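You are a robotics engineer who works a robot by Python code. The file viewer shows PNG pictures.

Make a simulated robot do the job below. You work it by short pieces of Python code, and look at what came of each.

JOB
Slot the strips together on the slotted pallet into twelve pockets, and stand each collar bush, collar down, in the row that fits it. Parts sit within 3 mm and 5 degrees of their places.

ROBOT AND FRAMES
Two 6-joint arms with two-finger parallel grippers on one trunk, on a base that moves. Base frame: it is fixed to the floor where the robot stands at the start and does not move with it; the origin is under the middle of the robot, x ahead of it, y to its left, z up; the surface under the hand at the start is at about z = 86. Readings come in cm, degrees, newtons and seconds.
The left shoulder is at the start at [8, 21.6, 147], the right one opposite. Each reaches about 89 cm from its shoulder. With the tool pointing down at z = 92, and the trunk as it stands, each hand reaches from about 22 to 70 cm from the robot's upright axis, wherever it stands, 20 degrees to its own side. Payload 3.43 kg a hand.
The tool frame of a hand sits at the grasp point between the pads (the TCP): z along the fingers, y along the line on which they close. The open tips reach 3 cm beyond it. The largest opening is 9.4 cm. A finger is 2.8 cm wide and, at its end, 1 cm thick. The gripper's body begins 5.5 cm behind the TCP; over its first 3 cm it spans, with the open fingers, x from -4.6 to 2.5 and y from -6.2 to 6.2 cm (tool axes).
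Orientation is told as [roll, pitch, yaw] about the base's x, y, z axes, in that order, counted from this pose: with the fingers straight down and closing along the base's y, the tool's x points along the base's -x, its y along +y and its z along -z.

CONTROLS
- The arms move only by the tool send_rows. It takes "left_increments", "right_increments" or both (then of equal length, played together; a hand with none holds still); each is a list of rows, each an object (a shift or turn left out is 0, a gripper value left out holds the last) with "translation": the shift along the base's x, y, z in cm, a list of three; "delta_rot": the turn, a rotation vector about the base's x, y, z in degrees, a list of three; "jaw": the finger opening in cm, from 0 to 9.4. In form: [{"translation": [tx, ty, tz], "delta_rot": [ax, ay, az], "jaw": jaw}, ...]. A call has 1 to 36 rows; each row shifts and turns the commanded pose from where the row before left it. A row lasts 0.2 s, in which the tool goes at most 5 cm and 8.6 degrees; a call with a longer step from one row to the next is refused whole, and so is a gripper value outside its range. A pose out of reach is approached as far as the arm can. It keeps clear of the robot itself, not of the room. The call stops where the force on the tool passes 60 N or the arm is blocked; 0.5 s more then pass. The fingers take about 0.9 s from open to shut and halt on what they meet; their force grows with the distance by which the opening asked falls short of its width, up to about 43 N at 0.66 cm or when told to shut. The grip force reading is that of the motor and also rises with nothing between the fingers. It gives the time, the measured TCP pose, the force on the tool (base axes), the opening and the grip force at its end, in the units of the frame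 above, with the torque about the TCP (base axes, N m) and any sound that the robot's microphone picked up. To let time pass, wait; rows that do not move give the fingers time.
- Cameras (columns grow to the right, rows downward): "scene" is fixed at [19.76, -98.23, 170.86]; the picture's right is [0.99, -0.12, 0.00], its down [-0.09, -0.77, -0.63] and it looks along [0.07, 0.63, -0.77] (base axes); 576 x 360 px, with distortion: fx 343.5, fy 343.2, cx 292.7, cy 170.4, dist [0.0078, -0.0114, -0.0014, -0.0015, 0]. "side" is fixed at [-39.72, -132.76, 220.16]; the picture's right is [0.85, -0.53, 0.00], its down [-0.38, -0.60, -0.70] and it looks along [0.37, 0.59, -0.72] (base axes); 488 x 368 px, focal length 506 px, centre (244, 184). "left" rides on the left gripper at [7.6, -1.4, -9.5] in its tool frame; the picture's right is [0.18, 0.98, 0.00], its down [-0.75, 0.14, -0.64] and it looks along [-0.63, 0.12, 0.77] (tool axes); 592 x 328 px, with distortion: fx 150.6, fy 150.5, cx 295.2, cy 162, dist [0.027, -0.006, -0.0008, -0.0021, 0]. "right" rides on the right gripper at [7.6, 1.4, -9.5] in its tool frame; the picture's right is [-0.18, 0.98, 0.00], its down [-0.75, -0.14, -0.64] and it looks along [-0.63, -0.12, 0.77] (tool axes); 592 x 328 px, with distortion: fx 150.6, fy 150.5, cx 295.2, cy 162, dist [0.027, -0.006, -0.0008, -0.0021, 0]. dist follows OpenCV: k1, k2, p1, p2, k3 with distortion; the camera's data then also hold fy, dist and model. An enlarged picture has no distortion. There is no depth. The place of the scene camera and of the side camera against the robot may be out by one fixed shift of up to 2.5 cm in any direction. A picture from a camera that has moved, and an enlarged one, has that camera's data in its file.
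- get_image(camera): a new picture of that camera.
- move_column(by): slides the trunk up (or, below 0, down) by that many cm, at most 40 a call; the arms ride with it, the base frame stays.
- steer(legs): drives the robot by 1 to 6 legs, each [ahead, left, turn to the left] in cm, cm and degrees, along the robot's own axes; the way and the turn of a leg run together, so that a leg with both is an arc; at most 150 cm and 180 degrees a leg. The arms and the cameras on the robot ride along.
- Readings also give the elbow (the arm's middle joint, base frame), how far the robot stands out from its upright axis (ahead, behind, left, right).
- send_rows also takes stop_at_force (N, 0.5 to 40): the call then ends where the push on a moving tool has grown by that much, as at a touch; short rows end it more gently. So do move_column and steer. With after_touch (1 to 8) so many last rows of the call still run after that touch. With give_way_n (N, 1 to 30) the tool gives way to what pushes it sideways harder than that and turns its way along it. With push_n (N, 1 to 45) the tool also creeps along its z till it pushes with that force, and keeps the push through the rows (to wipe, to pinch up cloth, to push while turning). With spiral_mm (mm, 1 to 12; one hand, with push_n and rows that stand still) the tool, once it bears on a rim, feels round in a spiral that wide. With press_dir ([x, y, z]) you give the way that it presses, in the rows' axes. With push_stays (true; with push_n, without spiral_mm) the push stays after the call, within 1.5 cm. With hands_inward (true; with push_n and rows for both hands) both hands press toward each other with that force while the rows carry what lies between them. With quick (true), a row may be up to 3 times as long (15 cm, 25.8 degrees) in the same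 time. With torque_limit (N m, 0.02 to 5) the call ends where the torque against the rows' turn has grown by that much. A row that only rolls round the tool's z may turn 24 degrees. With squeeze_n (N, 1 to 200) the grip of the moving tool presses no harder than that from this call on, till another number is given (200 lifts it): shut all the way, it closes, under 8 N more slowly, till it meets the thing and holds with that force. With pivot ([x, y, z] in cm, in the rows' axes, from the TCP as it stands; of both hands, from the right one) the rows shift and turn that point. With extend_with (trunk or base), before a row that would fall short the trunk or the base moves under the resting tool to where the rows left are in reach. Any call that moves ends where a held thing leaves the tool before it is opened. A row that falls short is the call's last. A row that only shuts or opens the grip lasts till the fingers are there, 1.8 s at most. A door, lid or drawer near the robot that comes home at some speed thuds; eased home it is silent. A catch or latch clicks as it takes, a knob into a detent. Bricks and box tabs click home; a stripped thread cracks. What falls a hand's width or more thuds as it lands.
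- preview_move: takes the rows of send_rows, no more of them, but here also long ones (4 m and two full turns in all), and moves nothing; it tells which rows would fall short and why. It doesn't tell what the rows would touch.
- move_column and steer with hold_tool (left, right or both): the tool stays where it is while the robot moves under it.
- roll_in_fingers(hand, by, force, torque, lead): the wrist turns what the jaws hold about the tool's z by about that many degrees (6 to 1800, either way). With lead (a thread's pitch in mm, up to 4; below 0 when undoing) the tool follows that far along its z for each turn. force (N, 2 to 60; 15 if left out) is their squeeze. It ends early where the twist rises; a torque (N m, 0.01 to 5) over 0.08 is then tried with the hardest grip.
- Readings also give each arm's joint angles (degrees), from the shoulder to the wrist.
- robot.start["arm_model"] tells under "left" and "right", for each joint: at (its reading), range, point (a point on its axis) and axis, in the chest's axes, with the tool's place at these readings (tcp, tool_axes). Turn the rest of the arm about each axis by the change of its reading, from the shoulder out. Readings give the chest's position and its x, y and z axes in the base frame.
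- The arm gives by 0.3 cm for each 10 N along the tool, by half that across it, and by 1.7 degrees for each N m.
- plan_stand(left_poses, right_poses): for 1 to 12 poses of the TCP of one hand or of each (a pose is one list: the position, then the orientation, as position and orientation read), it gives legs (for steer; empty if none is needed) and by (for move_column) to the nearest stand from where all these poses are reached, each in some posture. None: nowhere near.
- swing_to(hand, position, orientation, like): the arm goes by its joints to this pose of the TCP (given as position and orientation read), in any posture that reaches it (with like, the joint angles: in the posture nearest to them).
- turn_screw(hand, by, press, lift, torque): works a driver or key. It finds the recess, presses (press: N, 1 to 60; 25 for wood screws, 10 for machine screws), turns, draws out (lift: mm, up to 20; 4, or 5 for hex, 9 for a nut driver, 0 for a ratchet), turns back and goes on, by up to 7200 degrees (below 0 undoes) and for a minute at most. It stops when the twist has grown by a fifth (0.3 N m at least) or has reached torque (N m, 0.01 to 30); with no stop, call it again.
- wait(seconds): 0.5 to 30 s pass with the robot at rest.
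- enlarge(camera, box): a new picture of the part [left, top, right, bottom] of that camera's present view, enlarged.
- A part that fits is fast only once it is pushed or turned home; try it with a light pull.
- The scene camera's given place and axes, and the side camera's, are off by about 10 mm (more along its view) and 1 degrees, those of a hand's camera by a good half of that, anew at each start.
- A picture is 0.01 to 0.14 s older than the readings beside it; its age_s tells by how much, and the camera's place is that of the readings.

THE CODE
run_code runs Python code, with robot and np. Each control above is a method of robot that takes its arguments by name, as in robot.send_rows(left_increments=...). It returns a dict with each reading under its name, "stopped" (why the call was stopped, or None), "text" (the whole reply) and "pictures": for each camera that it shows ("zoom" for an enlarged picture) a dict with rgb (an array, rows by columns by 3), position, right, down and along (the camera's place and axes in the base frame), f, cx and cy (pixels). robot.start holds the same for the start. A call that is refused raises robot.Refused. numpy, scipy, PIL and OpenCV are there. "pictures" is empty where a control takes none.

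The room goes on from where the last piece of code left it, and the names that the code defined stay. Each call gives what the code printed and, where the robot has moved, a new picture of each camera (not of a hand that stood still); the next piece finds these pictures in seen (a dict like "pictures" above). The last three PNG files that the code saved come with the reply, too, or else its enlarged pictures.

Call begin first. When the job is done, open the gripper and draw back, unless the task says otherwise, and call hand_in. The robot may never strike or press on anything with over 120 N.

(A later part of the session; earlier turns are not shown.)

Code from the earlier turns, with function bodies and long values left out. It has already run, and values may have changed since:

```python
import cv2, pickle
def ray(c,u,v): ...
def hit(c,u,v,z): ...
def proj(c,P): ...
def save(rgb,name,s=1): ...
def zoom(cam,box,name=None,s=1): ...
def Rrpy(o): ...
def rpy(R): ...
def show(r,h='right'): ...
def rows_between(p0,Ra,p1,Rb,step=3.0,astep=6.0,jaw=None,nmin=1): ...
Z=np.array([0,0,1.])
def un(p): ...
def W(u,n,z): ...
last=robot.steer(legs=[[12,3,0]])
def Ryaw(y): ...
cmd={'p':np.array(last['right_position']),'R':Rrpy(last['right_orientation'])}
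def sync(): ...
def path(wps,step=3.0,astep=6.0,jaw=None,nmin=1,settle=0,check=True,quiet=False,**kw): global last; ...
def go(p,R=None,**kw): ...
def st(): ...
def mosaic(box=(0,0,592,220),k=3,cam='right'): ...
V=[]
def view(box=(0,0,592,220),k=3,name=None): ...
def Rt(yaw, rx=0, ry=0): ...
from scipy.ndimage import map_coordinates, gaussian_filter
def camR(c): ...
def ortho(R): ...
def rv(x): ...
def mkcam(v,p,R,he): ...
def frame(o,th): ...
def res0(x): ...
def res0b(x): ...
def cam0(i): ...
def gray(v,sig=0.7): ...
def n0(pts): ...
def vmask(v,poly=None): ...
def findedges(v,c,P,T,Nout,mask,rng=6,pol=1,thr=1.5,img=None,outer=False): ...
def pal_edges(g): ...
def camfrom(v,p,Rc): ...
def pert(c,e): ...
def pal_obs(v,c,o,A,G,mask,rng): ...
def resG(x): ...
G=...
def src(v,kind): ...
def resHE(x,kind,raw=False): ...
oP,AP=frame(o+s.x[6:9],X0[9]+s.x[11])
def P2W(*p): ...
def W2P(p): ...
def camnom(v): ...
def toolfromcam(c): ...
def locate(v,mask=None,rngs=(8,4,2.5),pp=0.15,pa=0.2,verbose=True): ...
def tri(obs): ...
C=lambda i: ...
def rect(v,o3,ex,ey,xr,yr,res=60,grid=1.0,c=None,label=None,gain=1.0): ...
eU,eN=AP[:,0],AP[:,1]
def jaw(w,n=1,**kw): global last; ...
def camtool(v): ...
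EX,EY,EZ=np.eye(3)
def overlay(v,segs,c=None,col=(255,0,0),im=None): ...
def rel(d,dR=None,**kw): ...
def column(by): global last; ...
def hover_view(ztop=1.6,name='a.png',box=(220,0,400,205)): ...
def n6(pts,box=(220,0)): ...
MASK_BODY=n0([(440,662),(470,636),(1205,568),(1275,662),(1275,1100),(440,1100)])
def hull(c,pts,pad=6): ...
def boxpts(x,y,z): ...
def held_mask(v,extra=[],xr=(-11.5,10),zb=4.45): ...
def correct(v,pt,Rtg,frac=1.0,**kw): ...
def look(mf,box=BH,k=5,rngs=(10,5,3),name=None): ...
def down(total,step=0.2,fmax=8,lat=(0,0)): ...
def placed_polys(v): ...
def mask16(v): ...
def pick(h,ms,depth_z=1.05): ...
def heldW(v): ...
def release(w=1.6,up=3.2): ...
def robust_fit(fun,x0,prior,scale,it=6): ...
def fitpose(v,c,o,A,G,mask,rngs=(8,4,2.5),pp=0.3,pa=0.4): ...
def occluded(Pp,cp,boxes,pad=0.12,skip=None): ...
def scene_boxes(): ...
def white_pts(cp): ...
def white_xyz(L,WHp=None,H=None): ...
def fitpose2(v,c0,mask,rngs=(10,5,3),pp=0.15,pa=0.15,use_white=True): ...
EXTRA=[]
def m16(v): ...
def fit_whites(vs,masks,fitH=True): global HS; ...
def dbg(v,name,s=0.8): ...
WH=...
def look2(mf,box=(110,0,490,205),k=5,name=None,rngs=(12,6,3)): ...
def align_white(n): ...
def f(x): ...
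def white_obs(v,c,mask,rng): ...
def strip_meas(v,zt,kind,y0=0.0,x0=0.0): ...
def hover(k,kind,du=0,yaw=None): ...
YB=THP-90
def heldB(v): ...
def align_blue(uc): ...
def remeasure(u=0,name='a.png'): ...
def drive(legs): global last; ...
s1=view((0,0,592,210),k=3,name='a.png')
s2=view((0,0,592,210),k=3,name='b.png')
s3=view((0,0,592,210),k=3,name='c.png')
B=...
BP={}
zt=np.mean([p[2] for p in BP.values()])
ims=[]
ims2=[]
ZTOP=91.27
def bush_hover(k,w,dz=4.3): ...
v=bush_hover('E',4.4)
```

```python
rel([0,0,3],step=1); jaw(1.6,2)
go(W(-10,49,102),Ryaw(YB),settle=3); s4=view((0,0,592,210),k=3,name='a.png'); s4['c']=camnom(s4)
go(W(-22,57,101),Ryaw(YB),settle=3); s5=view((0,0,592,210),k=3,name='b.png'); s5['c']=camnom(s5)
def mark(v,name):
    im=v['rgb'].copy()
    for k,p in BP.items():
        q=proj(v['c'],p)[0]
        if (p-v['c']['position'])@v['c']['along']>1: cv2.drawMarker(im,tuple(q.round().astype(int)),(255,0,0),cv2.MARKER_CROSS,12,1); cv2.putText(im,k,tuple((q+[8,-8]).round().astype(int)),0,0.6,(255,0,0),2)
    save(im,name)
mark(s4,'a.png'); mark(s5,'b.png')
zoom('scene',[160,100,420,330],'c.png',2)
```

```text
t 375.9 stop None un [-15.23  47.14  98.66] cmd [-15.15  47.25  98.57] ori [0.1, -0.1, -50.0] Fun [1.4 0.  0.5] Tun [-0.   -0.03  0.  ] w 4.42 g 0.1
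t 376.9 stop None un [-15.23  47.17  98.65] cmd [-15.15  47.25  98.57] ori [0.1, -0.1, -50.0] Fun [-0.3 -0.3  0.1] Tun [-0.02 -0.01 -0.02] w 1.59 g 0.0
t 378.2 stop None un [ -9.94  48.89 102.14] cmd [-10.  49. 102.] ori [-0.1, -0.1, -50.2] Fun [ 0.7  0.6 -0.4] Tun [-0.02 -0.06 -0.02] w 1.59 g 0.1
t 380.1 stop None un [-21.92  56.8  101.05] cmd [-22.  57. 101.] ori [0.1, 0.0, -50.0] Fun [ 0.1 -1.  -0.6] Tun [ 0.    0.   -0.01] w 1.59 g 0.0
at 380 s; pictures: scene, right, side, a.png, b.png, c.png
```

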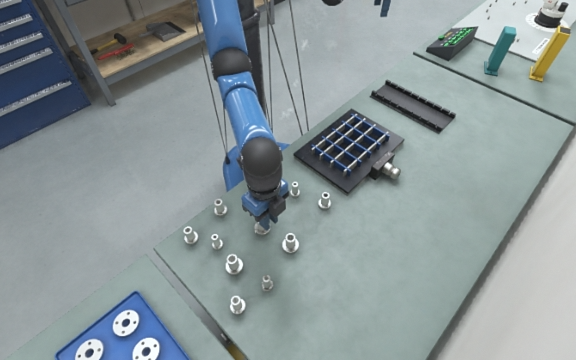

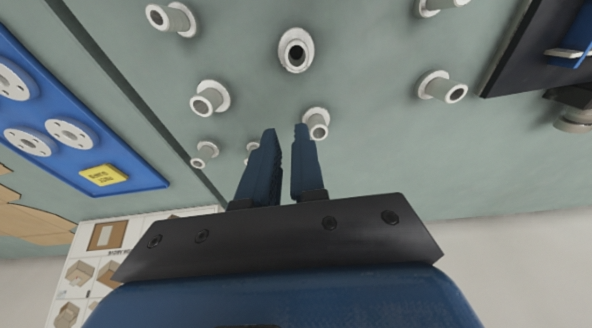

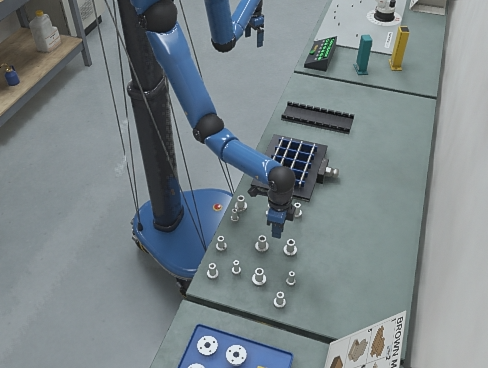

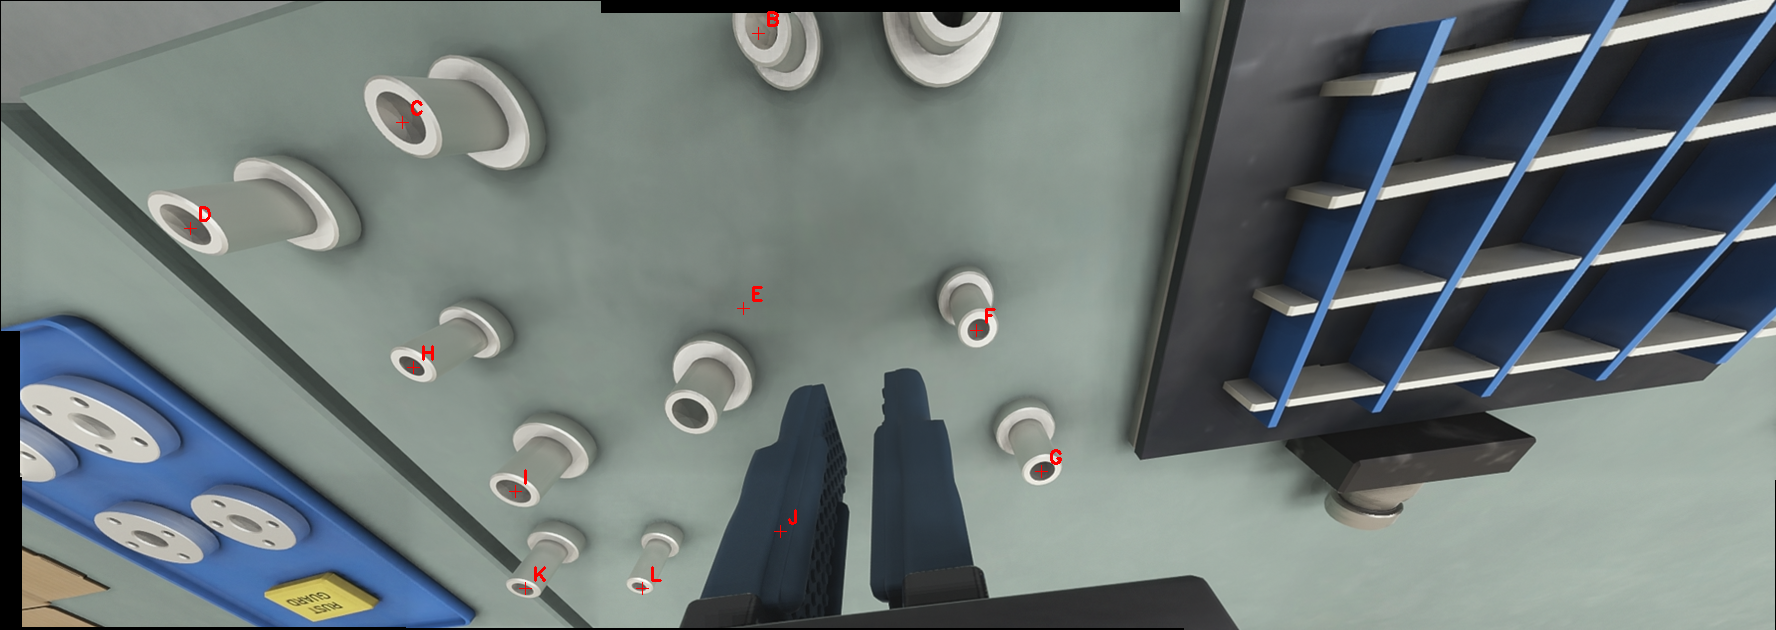

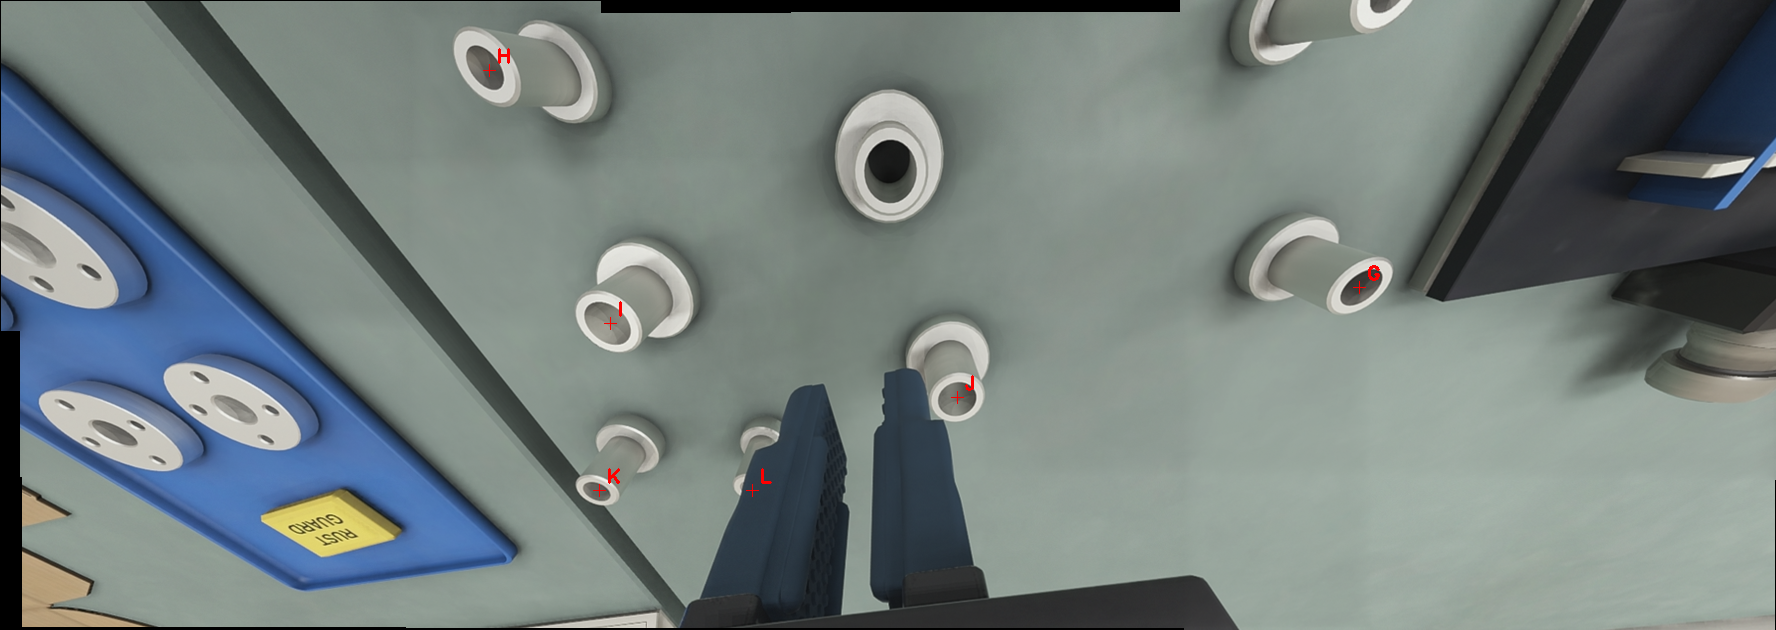

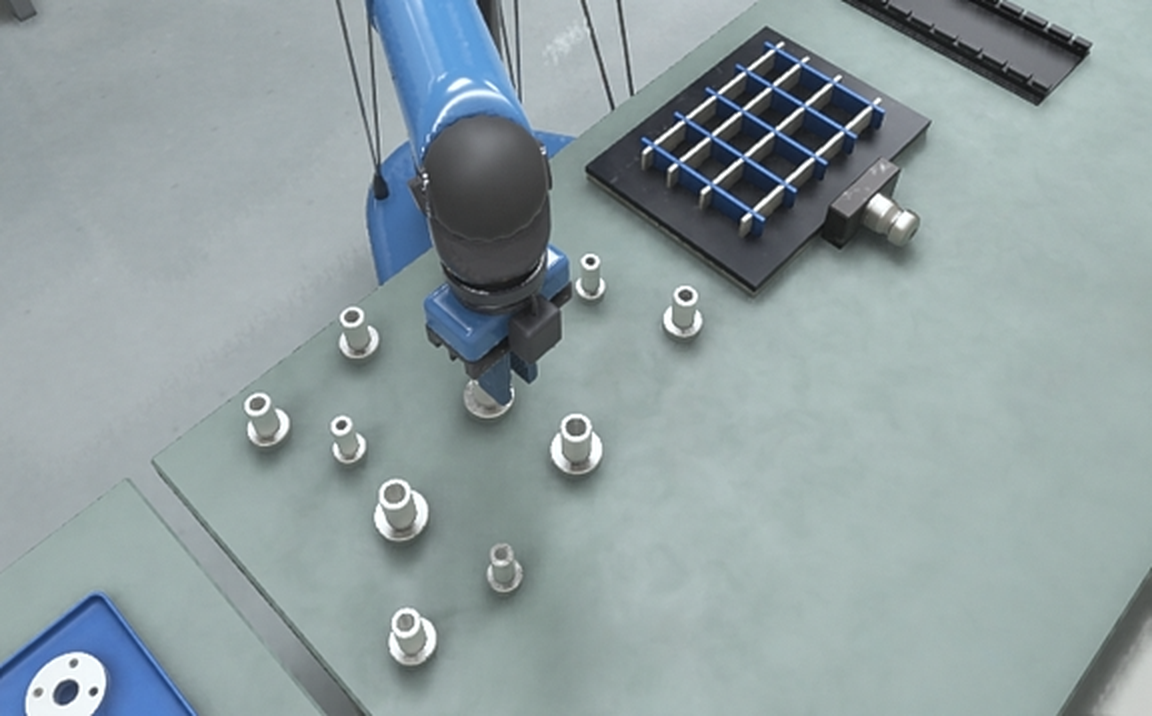

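```python
p,e=tri([(s4['c'],(691,409)),(s5['c'],(889,171))]); print(un(p),e); BP['E']=p
BP['L']=hit(s4['c'],640,585,ZTOP); print(un(BP['L']))
v=bush_hover('E',4.4); save(v['rgb'],'a.png',1.5); vE=v
```

```text
[-19.98347493  51.59951184  90.86907051] [np.float64(0.1), np.float64(0.1)]
[-30.08504055  63.81282855  91.27      ]
t 383.2 stop None un [-19.89  51.53  95.64] cmd [-19.98  51.6   95.57] ori [0.1, 0.0, -50.0] Fun [-0.6 -1.1  0.1] Tun [-0.01  0.    0.  ] w 4.39 g 0.1
at 383 s; pictures: scene, right, side, a.png
```

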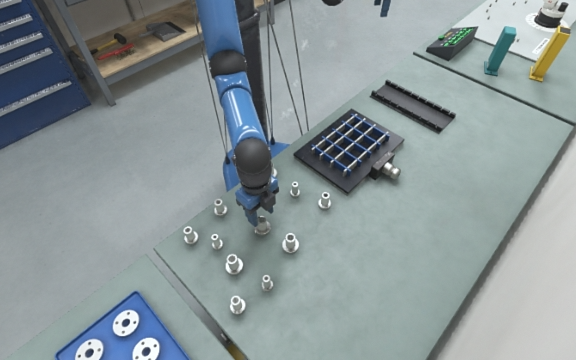

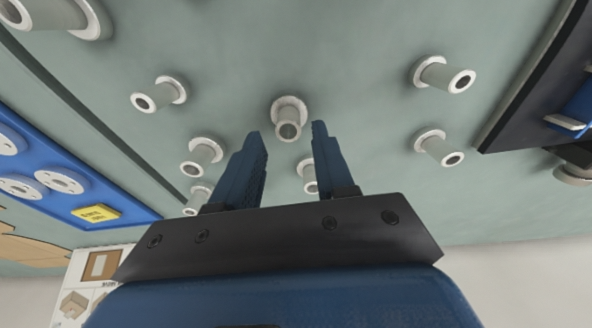

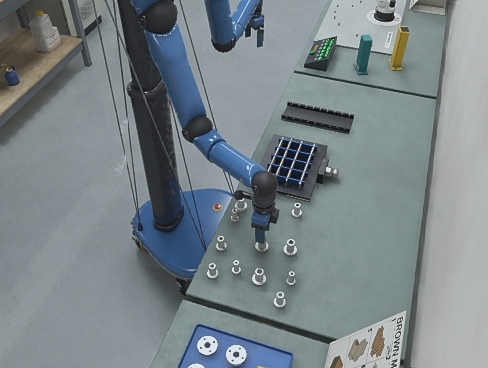

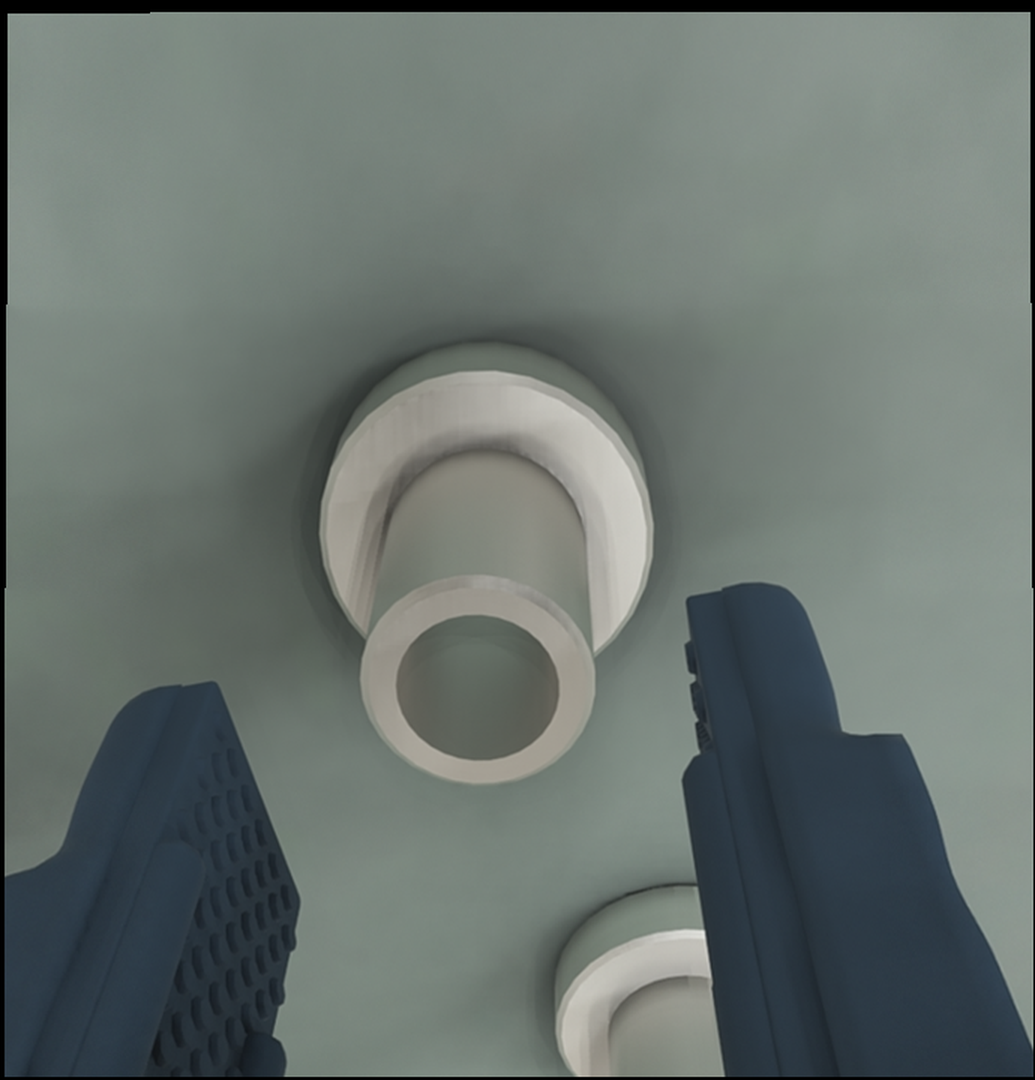

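```python
GEO={2:dict(rb=.9,rs=1.3,rc=2.15,H=5.0,hc=1.2),1:dict(rb=.7,rs=1.1,rc=1.75,H=5.0,hc=1.2),0:dict(rb=.5,rs=.9,rc=1.35,H=5.0,hc=1.2)}
def circ_def(g):
    # radius, depth below top, angle range about the camera side, polarity (outside brighter=+1)
    return [(g['rb'],0,(-180,180),1),(g['rs'],0.08,(110,250),-1),(g['rc'],g['H']-g['hc']+0.08,(-75,75),-1),(g['rs'],g['H']-g['hc'],(-55,55),1),(g['rc'],g['H']-0.08,(-55,55),0)]
def circ_pts(ctr,r,dep,ang,down=EZ):
    d=np.stack([np.cos(ang),np.sin(ang),0*ang],1)
    return np.array(ctr)+r*d+dep*down, np.stack([-np.sin(ang),np.cos(ang),0*ang],1), d
def bush_obs(v,c,ctr,g,rng,mask,which=(0,1,2,3,4),down=EZ):
    a0=np.arctan2(*(c['position']-ctr)[[1,0]]); out=[]
    for i,(r,dep,ar,pol) in enumerate(circ_def(g)):
        if i not in which: continue
        ang=a0+np.radians(np.linspace(*ar,28)); P,T,No=circ_pts(ctr,r,dep,ang,down)
        idx,Q,n=findedges(v,c,P,T,No,mask,rng=rng,pol=pol,thr=4); out.append((i,ang[idx],Q,n))
    return out
def bush_res(c,ctr,g,obs,down=EZ):
    cd=circ_def(g)
    return np.concatenate([np.sum((proj(c,circ_pts(ctr,cd[i][0],cd[i][1],a,down)[0])-Q)*n,1) for i,a,Q,n in obs if len(a)])
def bush_draw(v,c,ctr,g,obs,name=None,s=1.5,down=EZ):
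    im=cv2.resize(v['rgb'],None,fx=s,fy=s,interpolation=cv2.INTER_CUBIC); cd=circ_def(g)
    for i,a,Q,n in obs:
        for q in Q: cv2.circle(im,tuple(((q+.5)*s-.5).round().astype(int)),2,(0,255,0),-1)
    for r,dep,ar,pol in cd:
        a0=np.arctan2(*(c['position']-ctr)[[1,0]])
        q=(proj(c,circ_pts(ctr,r,dep,a0+np.radians(np.linspace(*ar,60)),down)[0])+.5)*s-.5
        cv2.polylines(im,[(q*16).astype(np.int32)],False,(255,0,0),1,cv2.LINE_AA,4)
    if name: save(im,name)
    return im
def nofinger(v):
    rgb=cv2.blur(v['rgb'].astype(np.float32),(3,3)); gray(v)
    b=((rgb[...,2]>rgb[...,0]*1.22+4)).astype(np.uint8)
    return v['_valid']&~(cv2.dilate(b,np.ones((7,7),np.uint8))>0)
def bore_search(v,c,h,rb,rs,R=1.2,ctr=(0,0)):
    res=40; im=rect(v,np.array([ctr[0],ctr[1],h]),EX,-EY,(-R-rs-.2,R+rs+.2),(-R-rs-.2,R+rs+.2),res=res,c=c,grid=0).astype(np.float32)[...,0]
    k=int(rs*res); yy,xx=np.mgrid[-k:k+1,-k:k+1]/res; rr=np.hypot(xx,yy)
    ring=((rr>rb+.04)&(rr<rb+.24)).astype(np.float32); inn=((rr<rb-.04)&(rr>rb-.3)).astype(np.float32)
    sc=cv2.matchTemplate(im,ring/ring.sum()-inn/inn.sum(),cv2.TM_CCORR); j,i=np.unravel_index(sc.argmax(),sc.shape)
    return np.array([ctr[0]+(i+k)/res-(R+rs+.2),ctr[1]+(j+k)/res-(R+rs+.2),h]),sc.max()
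c=camtool(vE); h=toolfromcam(vE['c'])[0][2]-ZTOP; g=dict(GEO[2]); ctr,sc=bore_search(vE,c,h,g['rb'],g['rs']); print(ctr,sc)
keys=list(g); m=nofinger(vE)
for rng in (14,6,3):
    obs=bush_obs(vE,c,ctr,g,rng,m)
    x,r,sd=robust_fit(lambda x:bush_res(c,ctr+[x[0],x[1],0],{k:g[k]+x[2+i] for i,k in enumerate(keys)},obs),np.zeros(7),[.3]*7,rng/4)
    ctr=ctr+[x[0],x[1],0]; g={k:g[k]+x[2+i] for i,k in enumerate(keys)}; print(ctr.round(3),{k:round(a,3) for k,a in g.items()},np.median(abs(r)).round(2),sd.round(3))
bush_draw(vE,c,ctr,g,obs,'a.png');
```

```text
[-0.05  -0.025  4.37 ] 67.72728
[-0.061 -0.036  4.37 ] {'rb': np.float64(0.898), 'rs': np.float64(1.285), 'rc': np.float64(2.181), 'H': np.float64(3.993), 'hc': np.float64(0.097)} 0.45 [0.002 0.001 0.001 0.002 0.002 0.012 0.009]
[-0.062 -0.035  4.37 ] {'rb': np.float64(0.898), 'rs': np.float64(1.287), 'rc': np.float64(2.191), 'H': np.float64(4.004), 'hc': np.float64(0.145)} 0.26 [0.002 0.001 0.001 0.002 0.002 0.011 0.008]
[-0.065 -0.037  4.37 ] {'rb': np.float64(0.898), 'rs': np.float64(1.291), 'rc': np.float64(2.195), 'H': np.float64(3.997), 'hc': np.float64(0.151)} 0.17 [0.002 0.001 0.001 0.002 0.002 0.012 0.008]
at 383 s; pictures: a.png
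```

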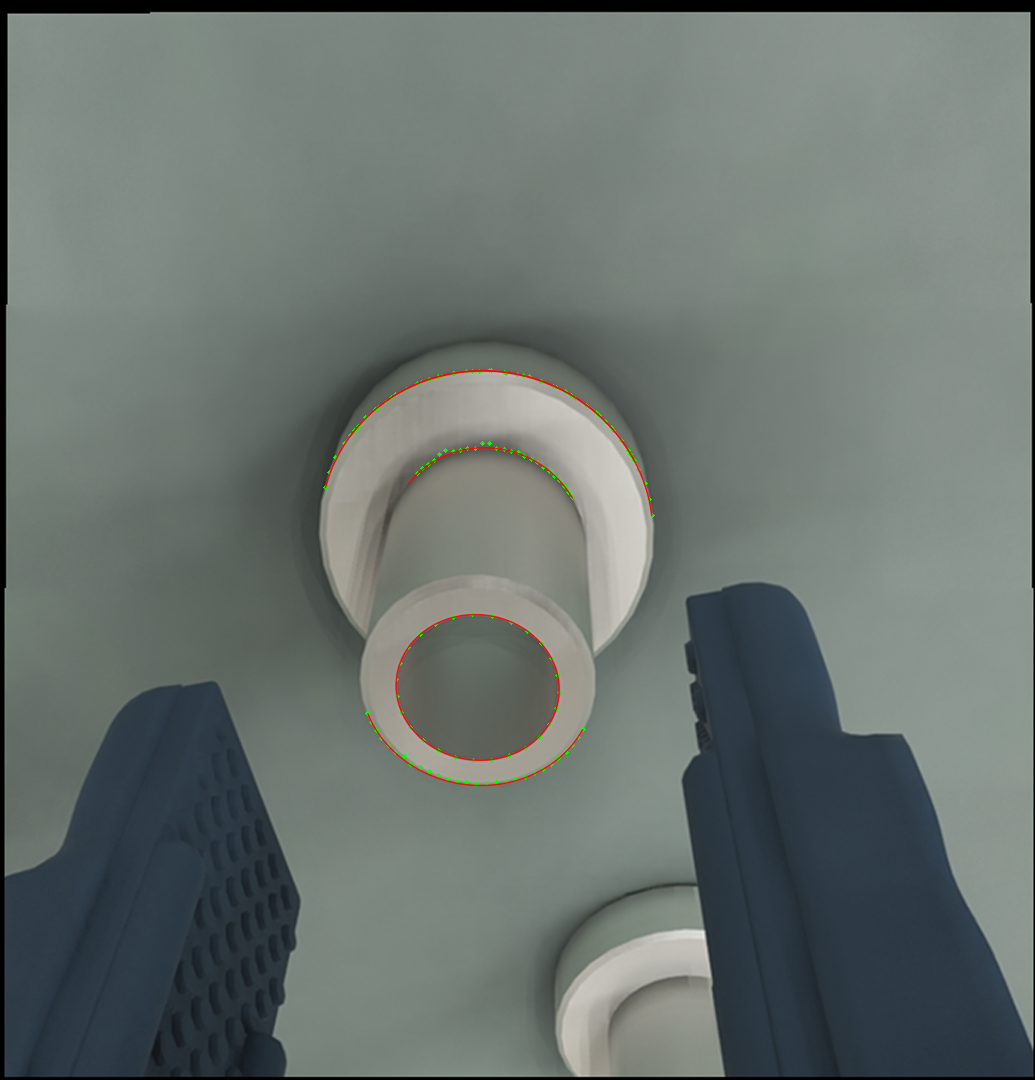

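```python
def circ_def(g):
    return [(g['rb'],0,(-180,180),1),(g['rs'],0.08,(110,250),-1),(g['rc'],g['d']+0.08,(-75,75),-1),(g['rs'],g['d'],(-55,55),1),(g['rc'],g['H']-0.08,(-45,45),-1)]
g=dict(rb=.9,rs=1.3,rc=2.2,d=3.85,H=5.3); keys=list(g)
for rng in (7,4,3):
    obs=bush_obs(vE,c,ctr,g,rng,m)
    x,r,sd=robust_fit(lambda x:bush_res(c,ctr+[x[0],x[1],0],{k:g[k]+x[2+i] for i,k in enumerate(keys)},obs),np.zeros(7),[.3]*7,rng/4)
    ctr=ctr+[x[0],x[1],0]; g={k:g[k]+x[2+i] for i,k in enumerate(keys)}; print(ctr.round(3),{k:round(float(a),3) for k,a in g.items()},np.median(abs(r)).round(2),sd.round(3))
bush_draw(vE,c,ctr,g,obs,'a.png');
def grip_bush(ctr,zt=0.9):
    assert np.hypot(*ctr[:2])<0.8
    go(cmd['p']+cmd['R']@np.array([ctr[0],ctr[1],0])-Z*0.5,step=0.5,settle=1,quiet=True)
    rel([0,0,-(ctr[2]-zt-0.5)],step=0.8,stop_at_force=6,settle=2); assert not last['stopped']
    global last_
    jaw(0,3,squeeze_n=25)
grip_bush(ctr)
vG=view((235,55,350,175),k=6); save(vG['rgb'],'b.png',1.5)
```

```text
[-0.063 -0.037  4.37 ] {'rb': 0.898, 'rs': 1.286, 'rc': 2.189, 'd': 3.868, 'H': 5.138} 0.27 [0.002 0.001 0.001 0.002 0.002 0.01  0.012]
[-0.064 -0.037  4.37 ] {'rb': 0.898, 'rs': 1.289, 'rc': 2.193, 'd': 3.853, 'H': 5.128} 0.22 [0.002 0.001 0.001 0.002 0.002 0.01  0.012]
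[-0.065 -0.038  4.37 ] {'rb': 0.898, 'rs': 1.291, 'rc': 2.194, 'd': 3.85, 'H': 5.126} 0.21 [0.002 0.001 0.001 0.002 0.002 0.011 0.012]
t 385.7 stop None un [-19.76  51.52  92.02] cmd [-20.02  51.66  92.1 ] ori [0.1, 0.0, -50.0] Fun [ 0.2  0.1 -0.5] Tun [ 0.03 -0.01 -0.01] w 4.39 g 0.1
t 387.5 stop None un [-19.78  51.48  92.02] cmd [-20.02  51.66  92.1 ] ori [0.1, 0.1, -50.0] Fun [-0.4 -0.3  0.2] Tun [-0.03  0.02 -0.02] w 2.53 g 22.6
at 388 s; pictures: scene, right, side, a.png, b.png
```

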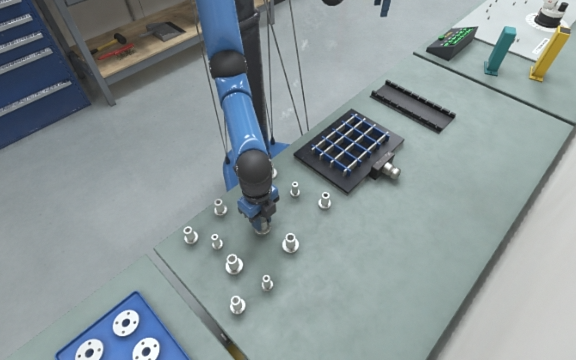

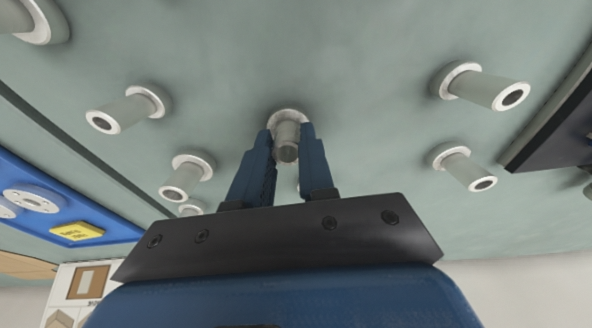

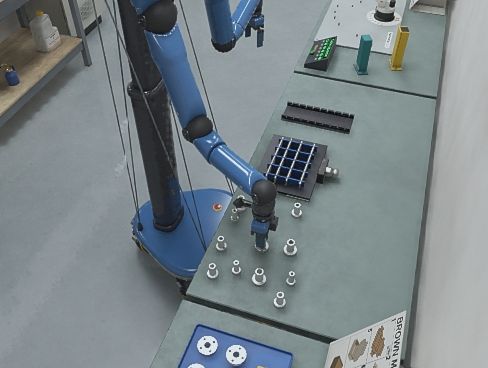

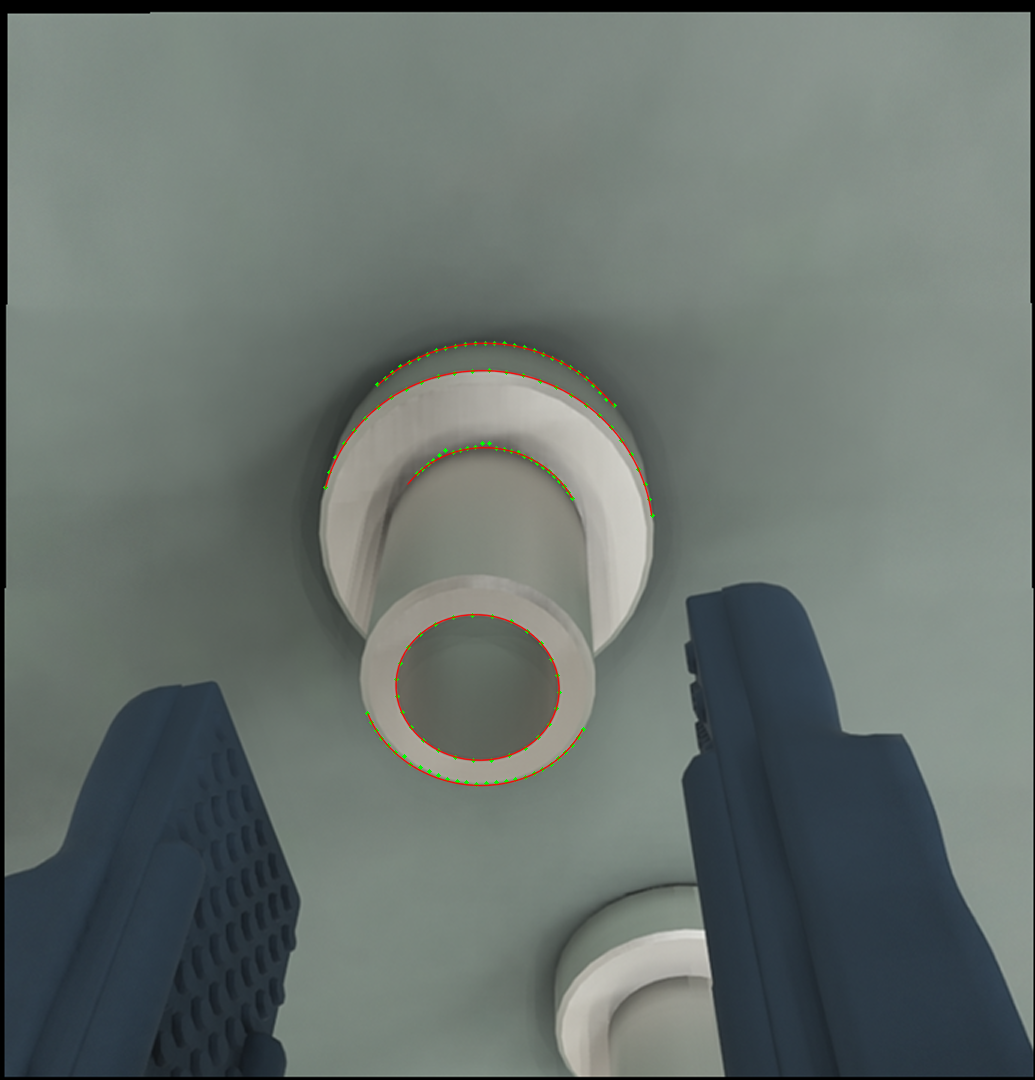

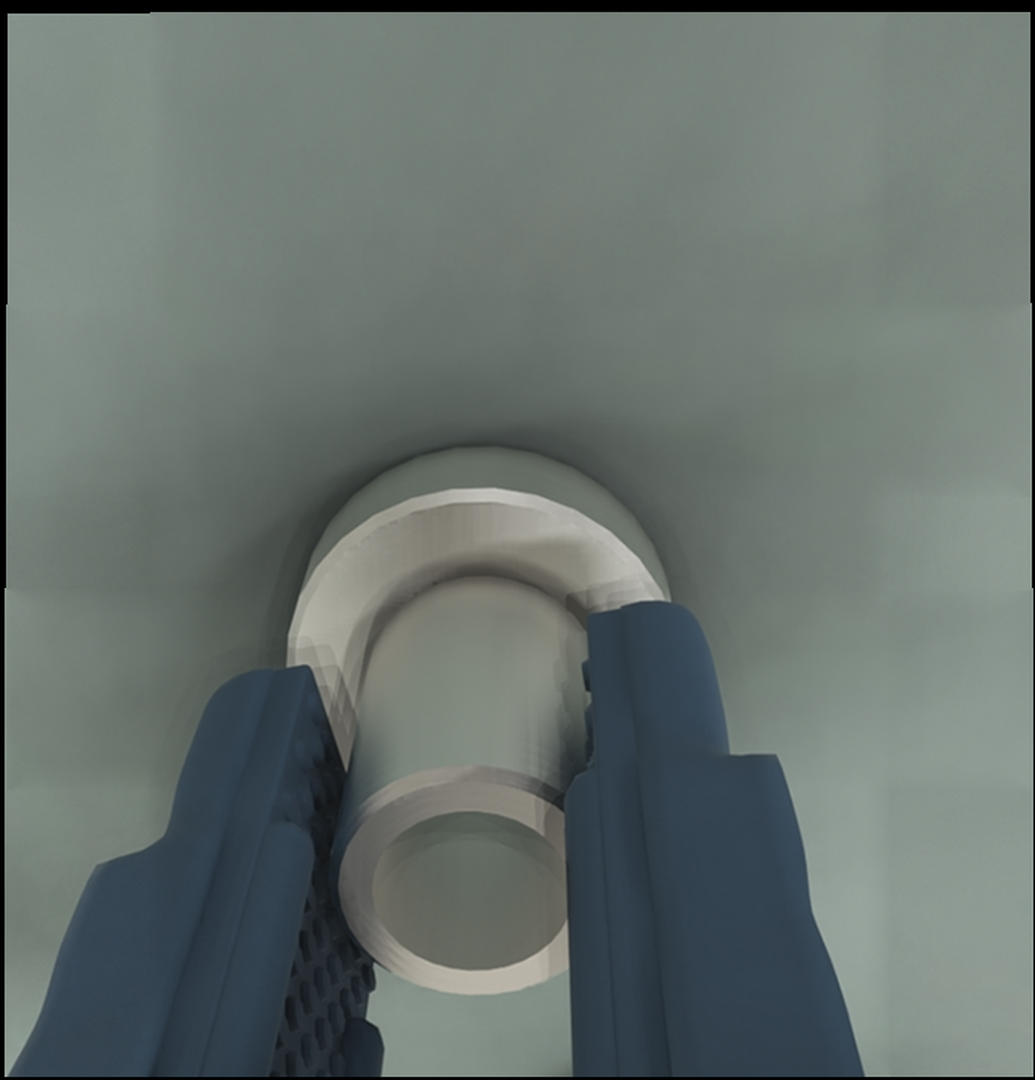

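```python
GEO={s_:dict(rb=.5+.2*s_,rs=.893+.2*s_,rc=1.395+.4*s_,d=3.85,H=5.1) for s_ in range(3)}
BL={u:[0.,0.] for u in (-10,-5,0,5,10)}
def blue_xyz(L,Bp=None):
    Bp=np.array(list(BL.values())) if Bp is None else Bp; i=L[:,0].astype(int); us=np.array(list(BL.keys()))
    return np.stack([us[i]+L[:,2]+Bp[i,0]+Bp[i,1]*(L[:,1]-6.3),L[:,1],np.full(len(L),2.5)],1)
def blue_obs(v,c,mask,rng):
    if '_b' not in v:
        rgb=v['rgb'].astype(np.float32); v['_b']=gaussian_filter(rgb[...,2]-0.6*rgb[...,0],0.7)
    L=np.array([[i,n,s_*.2] for i in range(5) for n in(-.8,.9,1.7,2.5,4.3,5.1,5.9,6.7,8.6,9.6,10.6,11.6,13.5) for s_ in(-1,1)])
    Pp=blue_xyz(L); cp=W2P(c['position'])
    vis=~occluded(Pp,cp,EXTRA,pad=0.15) if EXTRA else np.ones(len(L),bool)
    L,Pp=L[vis],Pp[vis]
    idx,Q,n=findedges(v,c,oP+Pp@AP.T,np.tile(eN,(len(L),1)),np.sign(L[:,2])[:,None]*eU,mask,rng=rng,pol=-1,thr=6,img=v['_b'])
    return L[idx],Q-0.2*n,n
def fitpose3(v,c0,mask,rngs=(12,6,3),pp=0.2,pa=0.2,quiet=False):
    e=np.zeros(6); Pp=pal_edges(G)[0]
    for rng in rngs:
        c=pert(c0,e); cp=W2P(c['position'])
        idx,Q,n=pal_obs(v,c,oP,AP,G,mask,rng)
        k=~occluded(Pp[idx],cp,scene_boxes()+EXTRA,pad=0.1+rng*0.01); P1=Pp[idx[k]]; Q=Q[k]; n=n[k]
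        L,Q2,n2=white_obs(v,c,mask,rng); P2=white_xyz(L); k=(~occluded(P2,cp,EXTRA,pad=0.15) if EXTRA else np.ones(len(L),bool))&((L[:,3]>0)|(len(EXTRA)==0)|True)
        L3,Q3,n3=blue_obs(v,c,mask,rng)
        P1=oP+np.vstack([P1,P2[k],blue_xyz(L3)])@AP.T; Q=np.vstack([Q,Q2[k],Q3]); n=np.vstack([n,n2[k],n3])
        e,r,sd=robust_fit(lambda e:np.sum((proj(pert(c0,e),P1)-Q)*n,1),e,[pp]*3+[pa]*3,rng/5)
    v['sd']=sd; v['c']=pert(c0,e); v['Q']=Q; v['r']=r
    v['ok']=(np.mean(abs(r)<1.5)>0.7) and len(r)>60
    if not quiet: print('fit n',len(Q),'res',np.median(abs(r)).round(2),'inl',np.mean(abs(r)<1.5).round(2),'dp',(e[:3]@AP).round(2),'dr',(e[3:]@AP).round(2))
    return v['c']
def fit_blues(v,m):
    for rng in(7,3):
        L,Q,n=blue_obs(v,v['c'],m,rng)
        x,r,sd=robust_fit(lambda x:np.sum((proj(v['c'],oP+blue_xyz(L,x.reshape(-1,2))@AP.T)-Q)*n,1),np.array(list(BL.values())).ravel(),[.2,.01]*5,rng/5)
        for k,p in zip(BL,x.reshape(-1,2)): BL[k]=list(p)
    print({k:np.round(p,4).tolist() for k,p in BL.items()},np.median(abs(r)).round(2),len(r))
vg=[v for v in V if v['rgb'].shape[:2]==(820,1760)][-1]
fit_blues(vg,m16(vg))
def inhand(v,sz,init=None,name=None,zp=0.25):
    c=camtool(v); g=GEO[sz]; m=nofinger(v)
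    ctr=bore_search(v,c,0.85,g['rb'],g['rs'],R=0.6)[0] if init is None else init[0].copy(); tl=0.0
    c0=ctr.copy(); x=np.zeros(4); sc=v['f']/903.6
    dn=lambda t:np.array([t,0,1.])
    for rng in (10,5,3):
        obs=bush_obs(v,c,c0+x[:3],g,max(2.5,rng*sc),m,down=dn(x[3]))
        f=lambda x:np.r_[bush_res(c,c0+x[:3],g,obs,dn(x[3])),(c0[1]+x[1]-0.005)*20]
        x,r,sd=robust_fit(f,x,[.3,.3,zp,.006],rng/4)
    ctr=c0+x[:3]; bot=ctr+5.0*dn(x[3])
    print('in hand top',ctr.round(3),'tilt',np.degrees(x[3]).round(2),'bottom',bot.round(3),'res',np.median(abs(r)).round(2),[len(o[1]) for o in obs])
    if name: bush_draw(v,c,ctr,g,obs,name,1.2/sc,dn(x[3]))
    return ctr,bot
ih=inhand(vG,2)
ROWN=[1.7,5.5,10.1]
def pocket(sz,uc):
    ns=[0.0,3.4,7.6,12.6][sz:sz+2]
    n=np.mean([k+WH[k][1]+WH[k][2]*uc for k in ns]); u=np.mean([k+BL[k][0]+BL[k][1]*(n-6.3) for k in (int(uc-2.5),int(uc+2.5))])
    return np.array([u,n])
def carry(sz,uc,zlow=98.8,via=None):
    rel([0,0,1.0],step=0.4,stop_at_force=10,quiet=True); assert not last['stopped']
    q=cmd['p'].copy(); pk=pocket(sz,uc)
    wps=[(np.r_[q[:2],zlow],None)]
    wps.append((P2W(-18,max(pk[1],4.5),12.5),Ryaw(YB)))
    wps.append((P2W(pk[0],pk[1],12.5),None))
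    path(wps,step=2.5,quiet=True)
    go(P2W(pk[0]+0.1,pk[1],9.4),step=1,settle=3)
def bush_mask(v,sz):
    c=camtool(v); g=GEO[sz]; w=last['right_width']/2
    a=np.linspace(0,2*np.pi,16); r=g['rc']+0.35
    polys=[MASK_BODY,hull(c,[[r*np.cos(t),r*np.sin(t),z] for t in a for z in(4.4,6.2)]+[[1.6*np.cos(t),1.6*np.sin(t),0.5] for t in a])]
    for s_ in(-1,1): polys.append(hull(c,boxpts((-1.5,1.5),(s_*w,s_*(w+1.3)),(2.95,))+boxpts((-1.6,1.6),(s_*w,s_*(w+1.9)),(0.9,-3.5))))
    return vmask(v,polys)
def look3(sz,uc,name='a.png',box=(110,0,490,205)):
    v=view(box,k=5); fitpose3(v,camnom(v),bush_mask(v,sz)); 
    if name: dbg(v,name)
    top,bot=inhand(v,sz); p,R=toolfromcam(v['c']); b=W2P(p+R@bot); pk=pocket(sz,uc)
    ax=(R@(bot-top)/5)@AP
    print('bottom',b.round(2),'pocket',pk.round(2),'err',(b[:2]-pk).round(3),'axis',ax[:2].round(4))
    return v,b,pk,ax
carry(2,7.5)
v,b,pk,ax=look3(2,7.5)
v6=view((235,55,350,175),k=6); inhand(v6,2,name='b.png');
```

```text
{-10: [-0.0673, -0.0005], -5: [-0.0315, -0.0002], 0: [0.0025, 0.0001], 5: [0.0483, 0.0003], 10: [0.071, 0.0012]} 0.06 109
in hand top [-0.191  0.01   0.818] tilt 0.66 bottom [-0.134  0.01   5.818] res 0.31 [19, 18, 24, 8, 28]
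t 395.1 stop None un [27.5  55.55 97.62] cmd [27.31 55.53 97.77] ori [-0.2, -0.1, -50.1] Fun [ 1.1 -0.9 -2.4] Tun [-0.01  0.   -0.02] w 2.53 g 22.2
fit n 187 res 0.35 inl 0.97 dp [0.03 0.04 0.13] dr [ 0.31 -0.05  0.04]
in hand top [-0.179  0.004  0.801] tilt 0.58 bottom [-0.128  0.004  5.801] res 0.44 [24, 18, 12, 20, 22]
bottom [ 7.86 10.3   3.55] pocket [ 7.56 10.18] err [0.298 0.115] axis [-0.0044 -0.0138]
in hand top [-0.177  0.005  0.794] tilt 0.59 bottom [-0.126  0.005  5.794] res 0.4 [24, 18, 13, 18, 22]
at 395 s; pictures: scene, right, side, a.png, b.png
```

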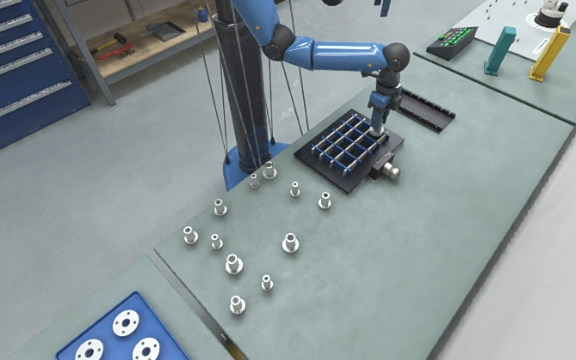

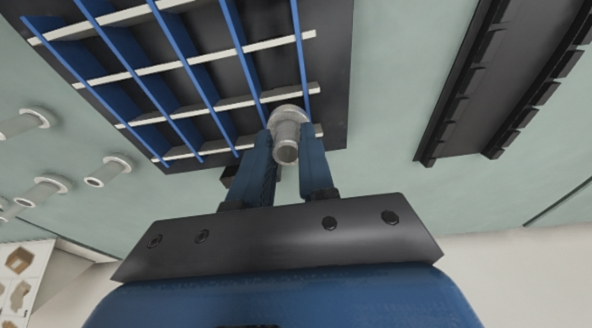

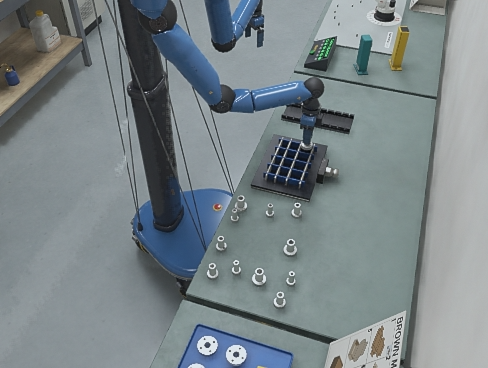

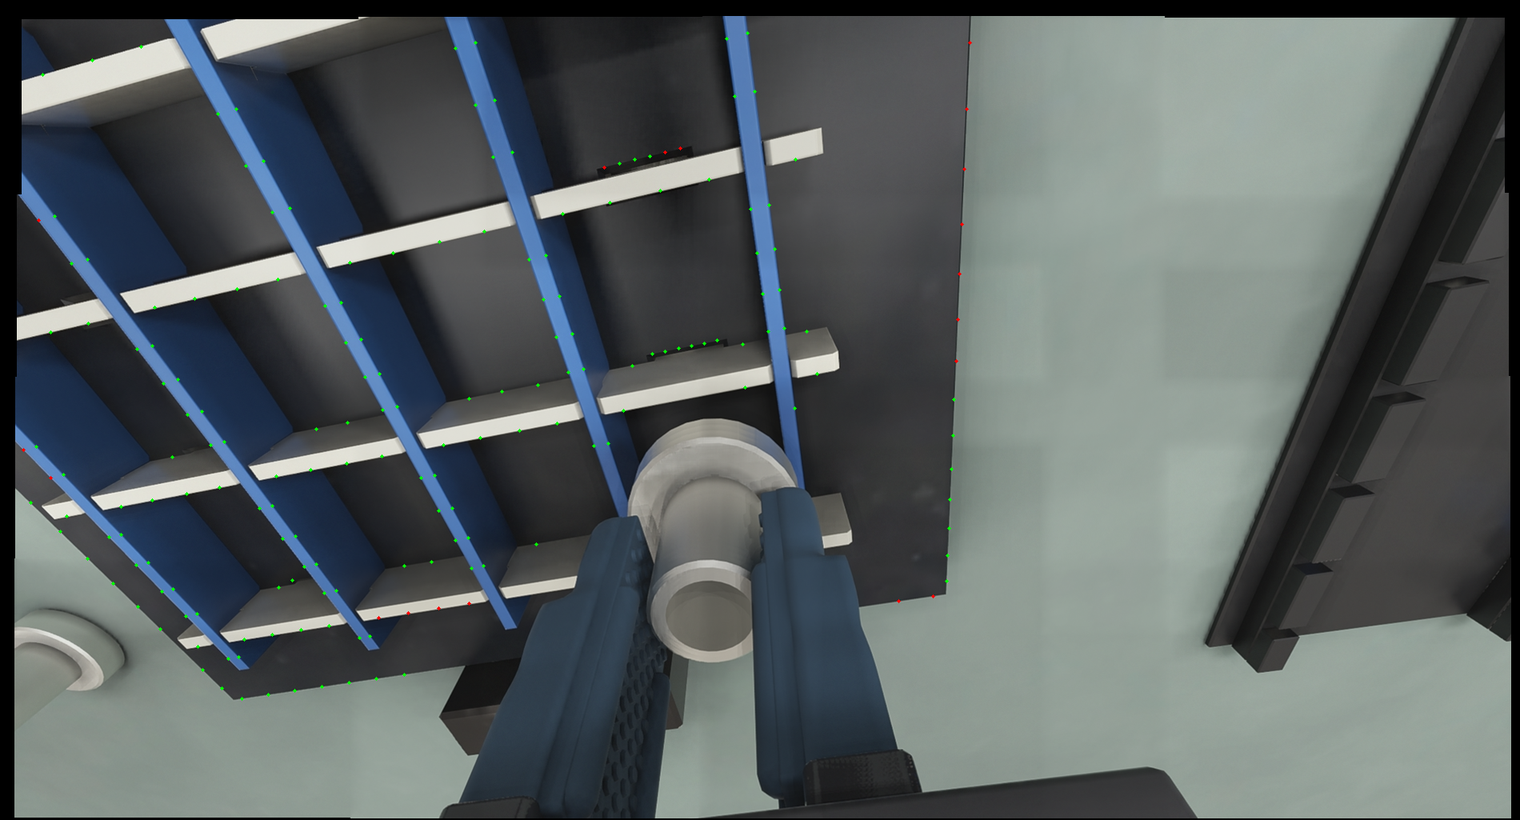

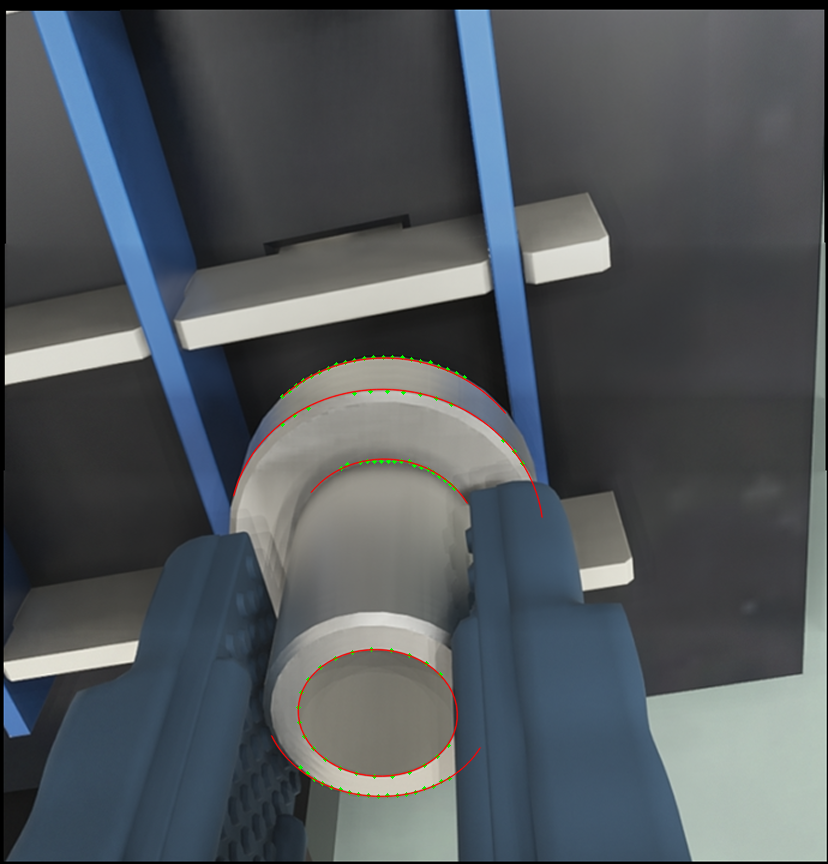

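```python
vb=v
vs=[vg,vb,s1]; ms_=[m16(vg),bush_mask(vb,2),m16(s1)]
fitpose3(s1,camnom(s1),ms_[2])
obs=[]
for v,m in zip(vs,ms_):
    c=v['c']; cp=W2P(c['position']); L,Q,n=white_obs(v,c,m,3); L3,Q3,n3=blue_obs(v,c,m,3)
    idx,Q1,n1=pal_obs(v,c,oP,AP,G,m,3); Pp,_,_,kind=pal_edges(G); k=~occluded(Pp[idx],cp,scene_boxes(),pad=0.13)
    obs.append((L,Q,n,L3,Q3,n3,oP+Pp[idx[k]]@AP.T,Q1[k],n1[k]))
def f(x,split=False):
    out=[]
    for j,(v,(L,Q,n,L3,Q3,n3,P1,Q1,n1)) in enumerate(zip(vs,obs)):
        c=pert(v['c'],x[26+6*j:32+6*j])
        out.append(np.sum((proj(c,oP+white_xyz(L,x[4:16].reshape(-1,3),2.5+x[0])@AP.T)-Q)*n,1)+x[1])
        out.append(np.sum((proj(c,oP+(blue_xyz(L3,x[16:26].reshape(-1,2))+[0,0,x[2]])@AP.T)-Q3)*n3,1)+x[3])
        out.append(np.sum((proj(c,P1)-Q1)*n1,1))
    return out if split else np.concatenate(out)
x,r,sd=robust_fit(f,np.zeros(44),[.2,1,.2,1]+[.05,.05,.01]*4+[.05,.005]*5+[.1]*18,0.6,10)
print('Hw,bias,Hb,bias',x[:4].round(3),sd[:4].round(3)); print(x[4:16].reshape(-1,3).round(4)); print(x[16:26].reshape(-1,2).round(4)); print(x[26:].reshape(-1,6).round(3)); print([np.median(abs(a)).round(2) for a in f(x,True)])
```

```text
fit n 277 res 0.13 inl 0.98 dp [-0.12  0.12  0.01] dr [ 0.09 -0.05  0.  ]
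Hw,bias,Hb,bias [ 0.109 -0.563  0.134  0.011] [0.012 0.062 0.008 0.023]
[[ 0.0005  0.0096  0.0033]
 [ 0.      0.0107  0.0031]
 [ 0.0003  0.0108  0.003 ]
 [-0.0007  0.0078  0.0031]]
[[ 0.0321  0.0002]
 [ 0.0248  0.0005]
 [ 0.0167  0.0005]
 [ 0.0184  0.0001]
 [-0.0018  0.001 ]]
[[-0.001 -0.014  0.002  0.028  0.001 -0.003]
 [-0.118 -0.041  0.055  0.065 -0.219  0.018]
 [ 0.131  0.111 -0.025 -0.052  0.012 -0.03 ]]
[np.float64(0.09), np.float64(0.08), np.float64(0.08), np.float64(0.1), np.float64(0.09), np.float64(0.1), np.float64(0.06), np.float64(0.06), np.float64(0.09)]
at 395 s; pictures: none, as the robot has not moved
```

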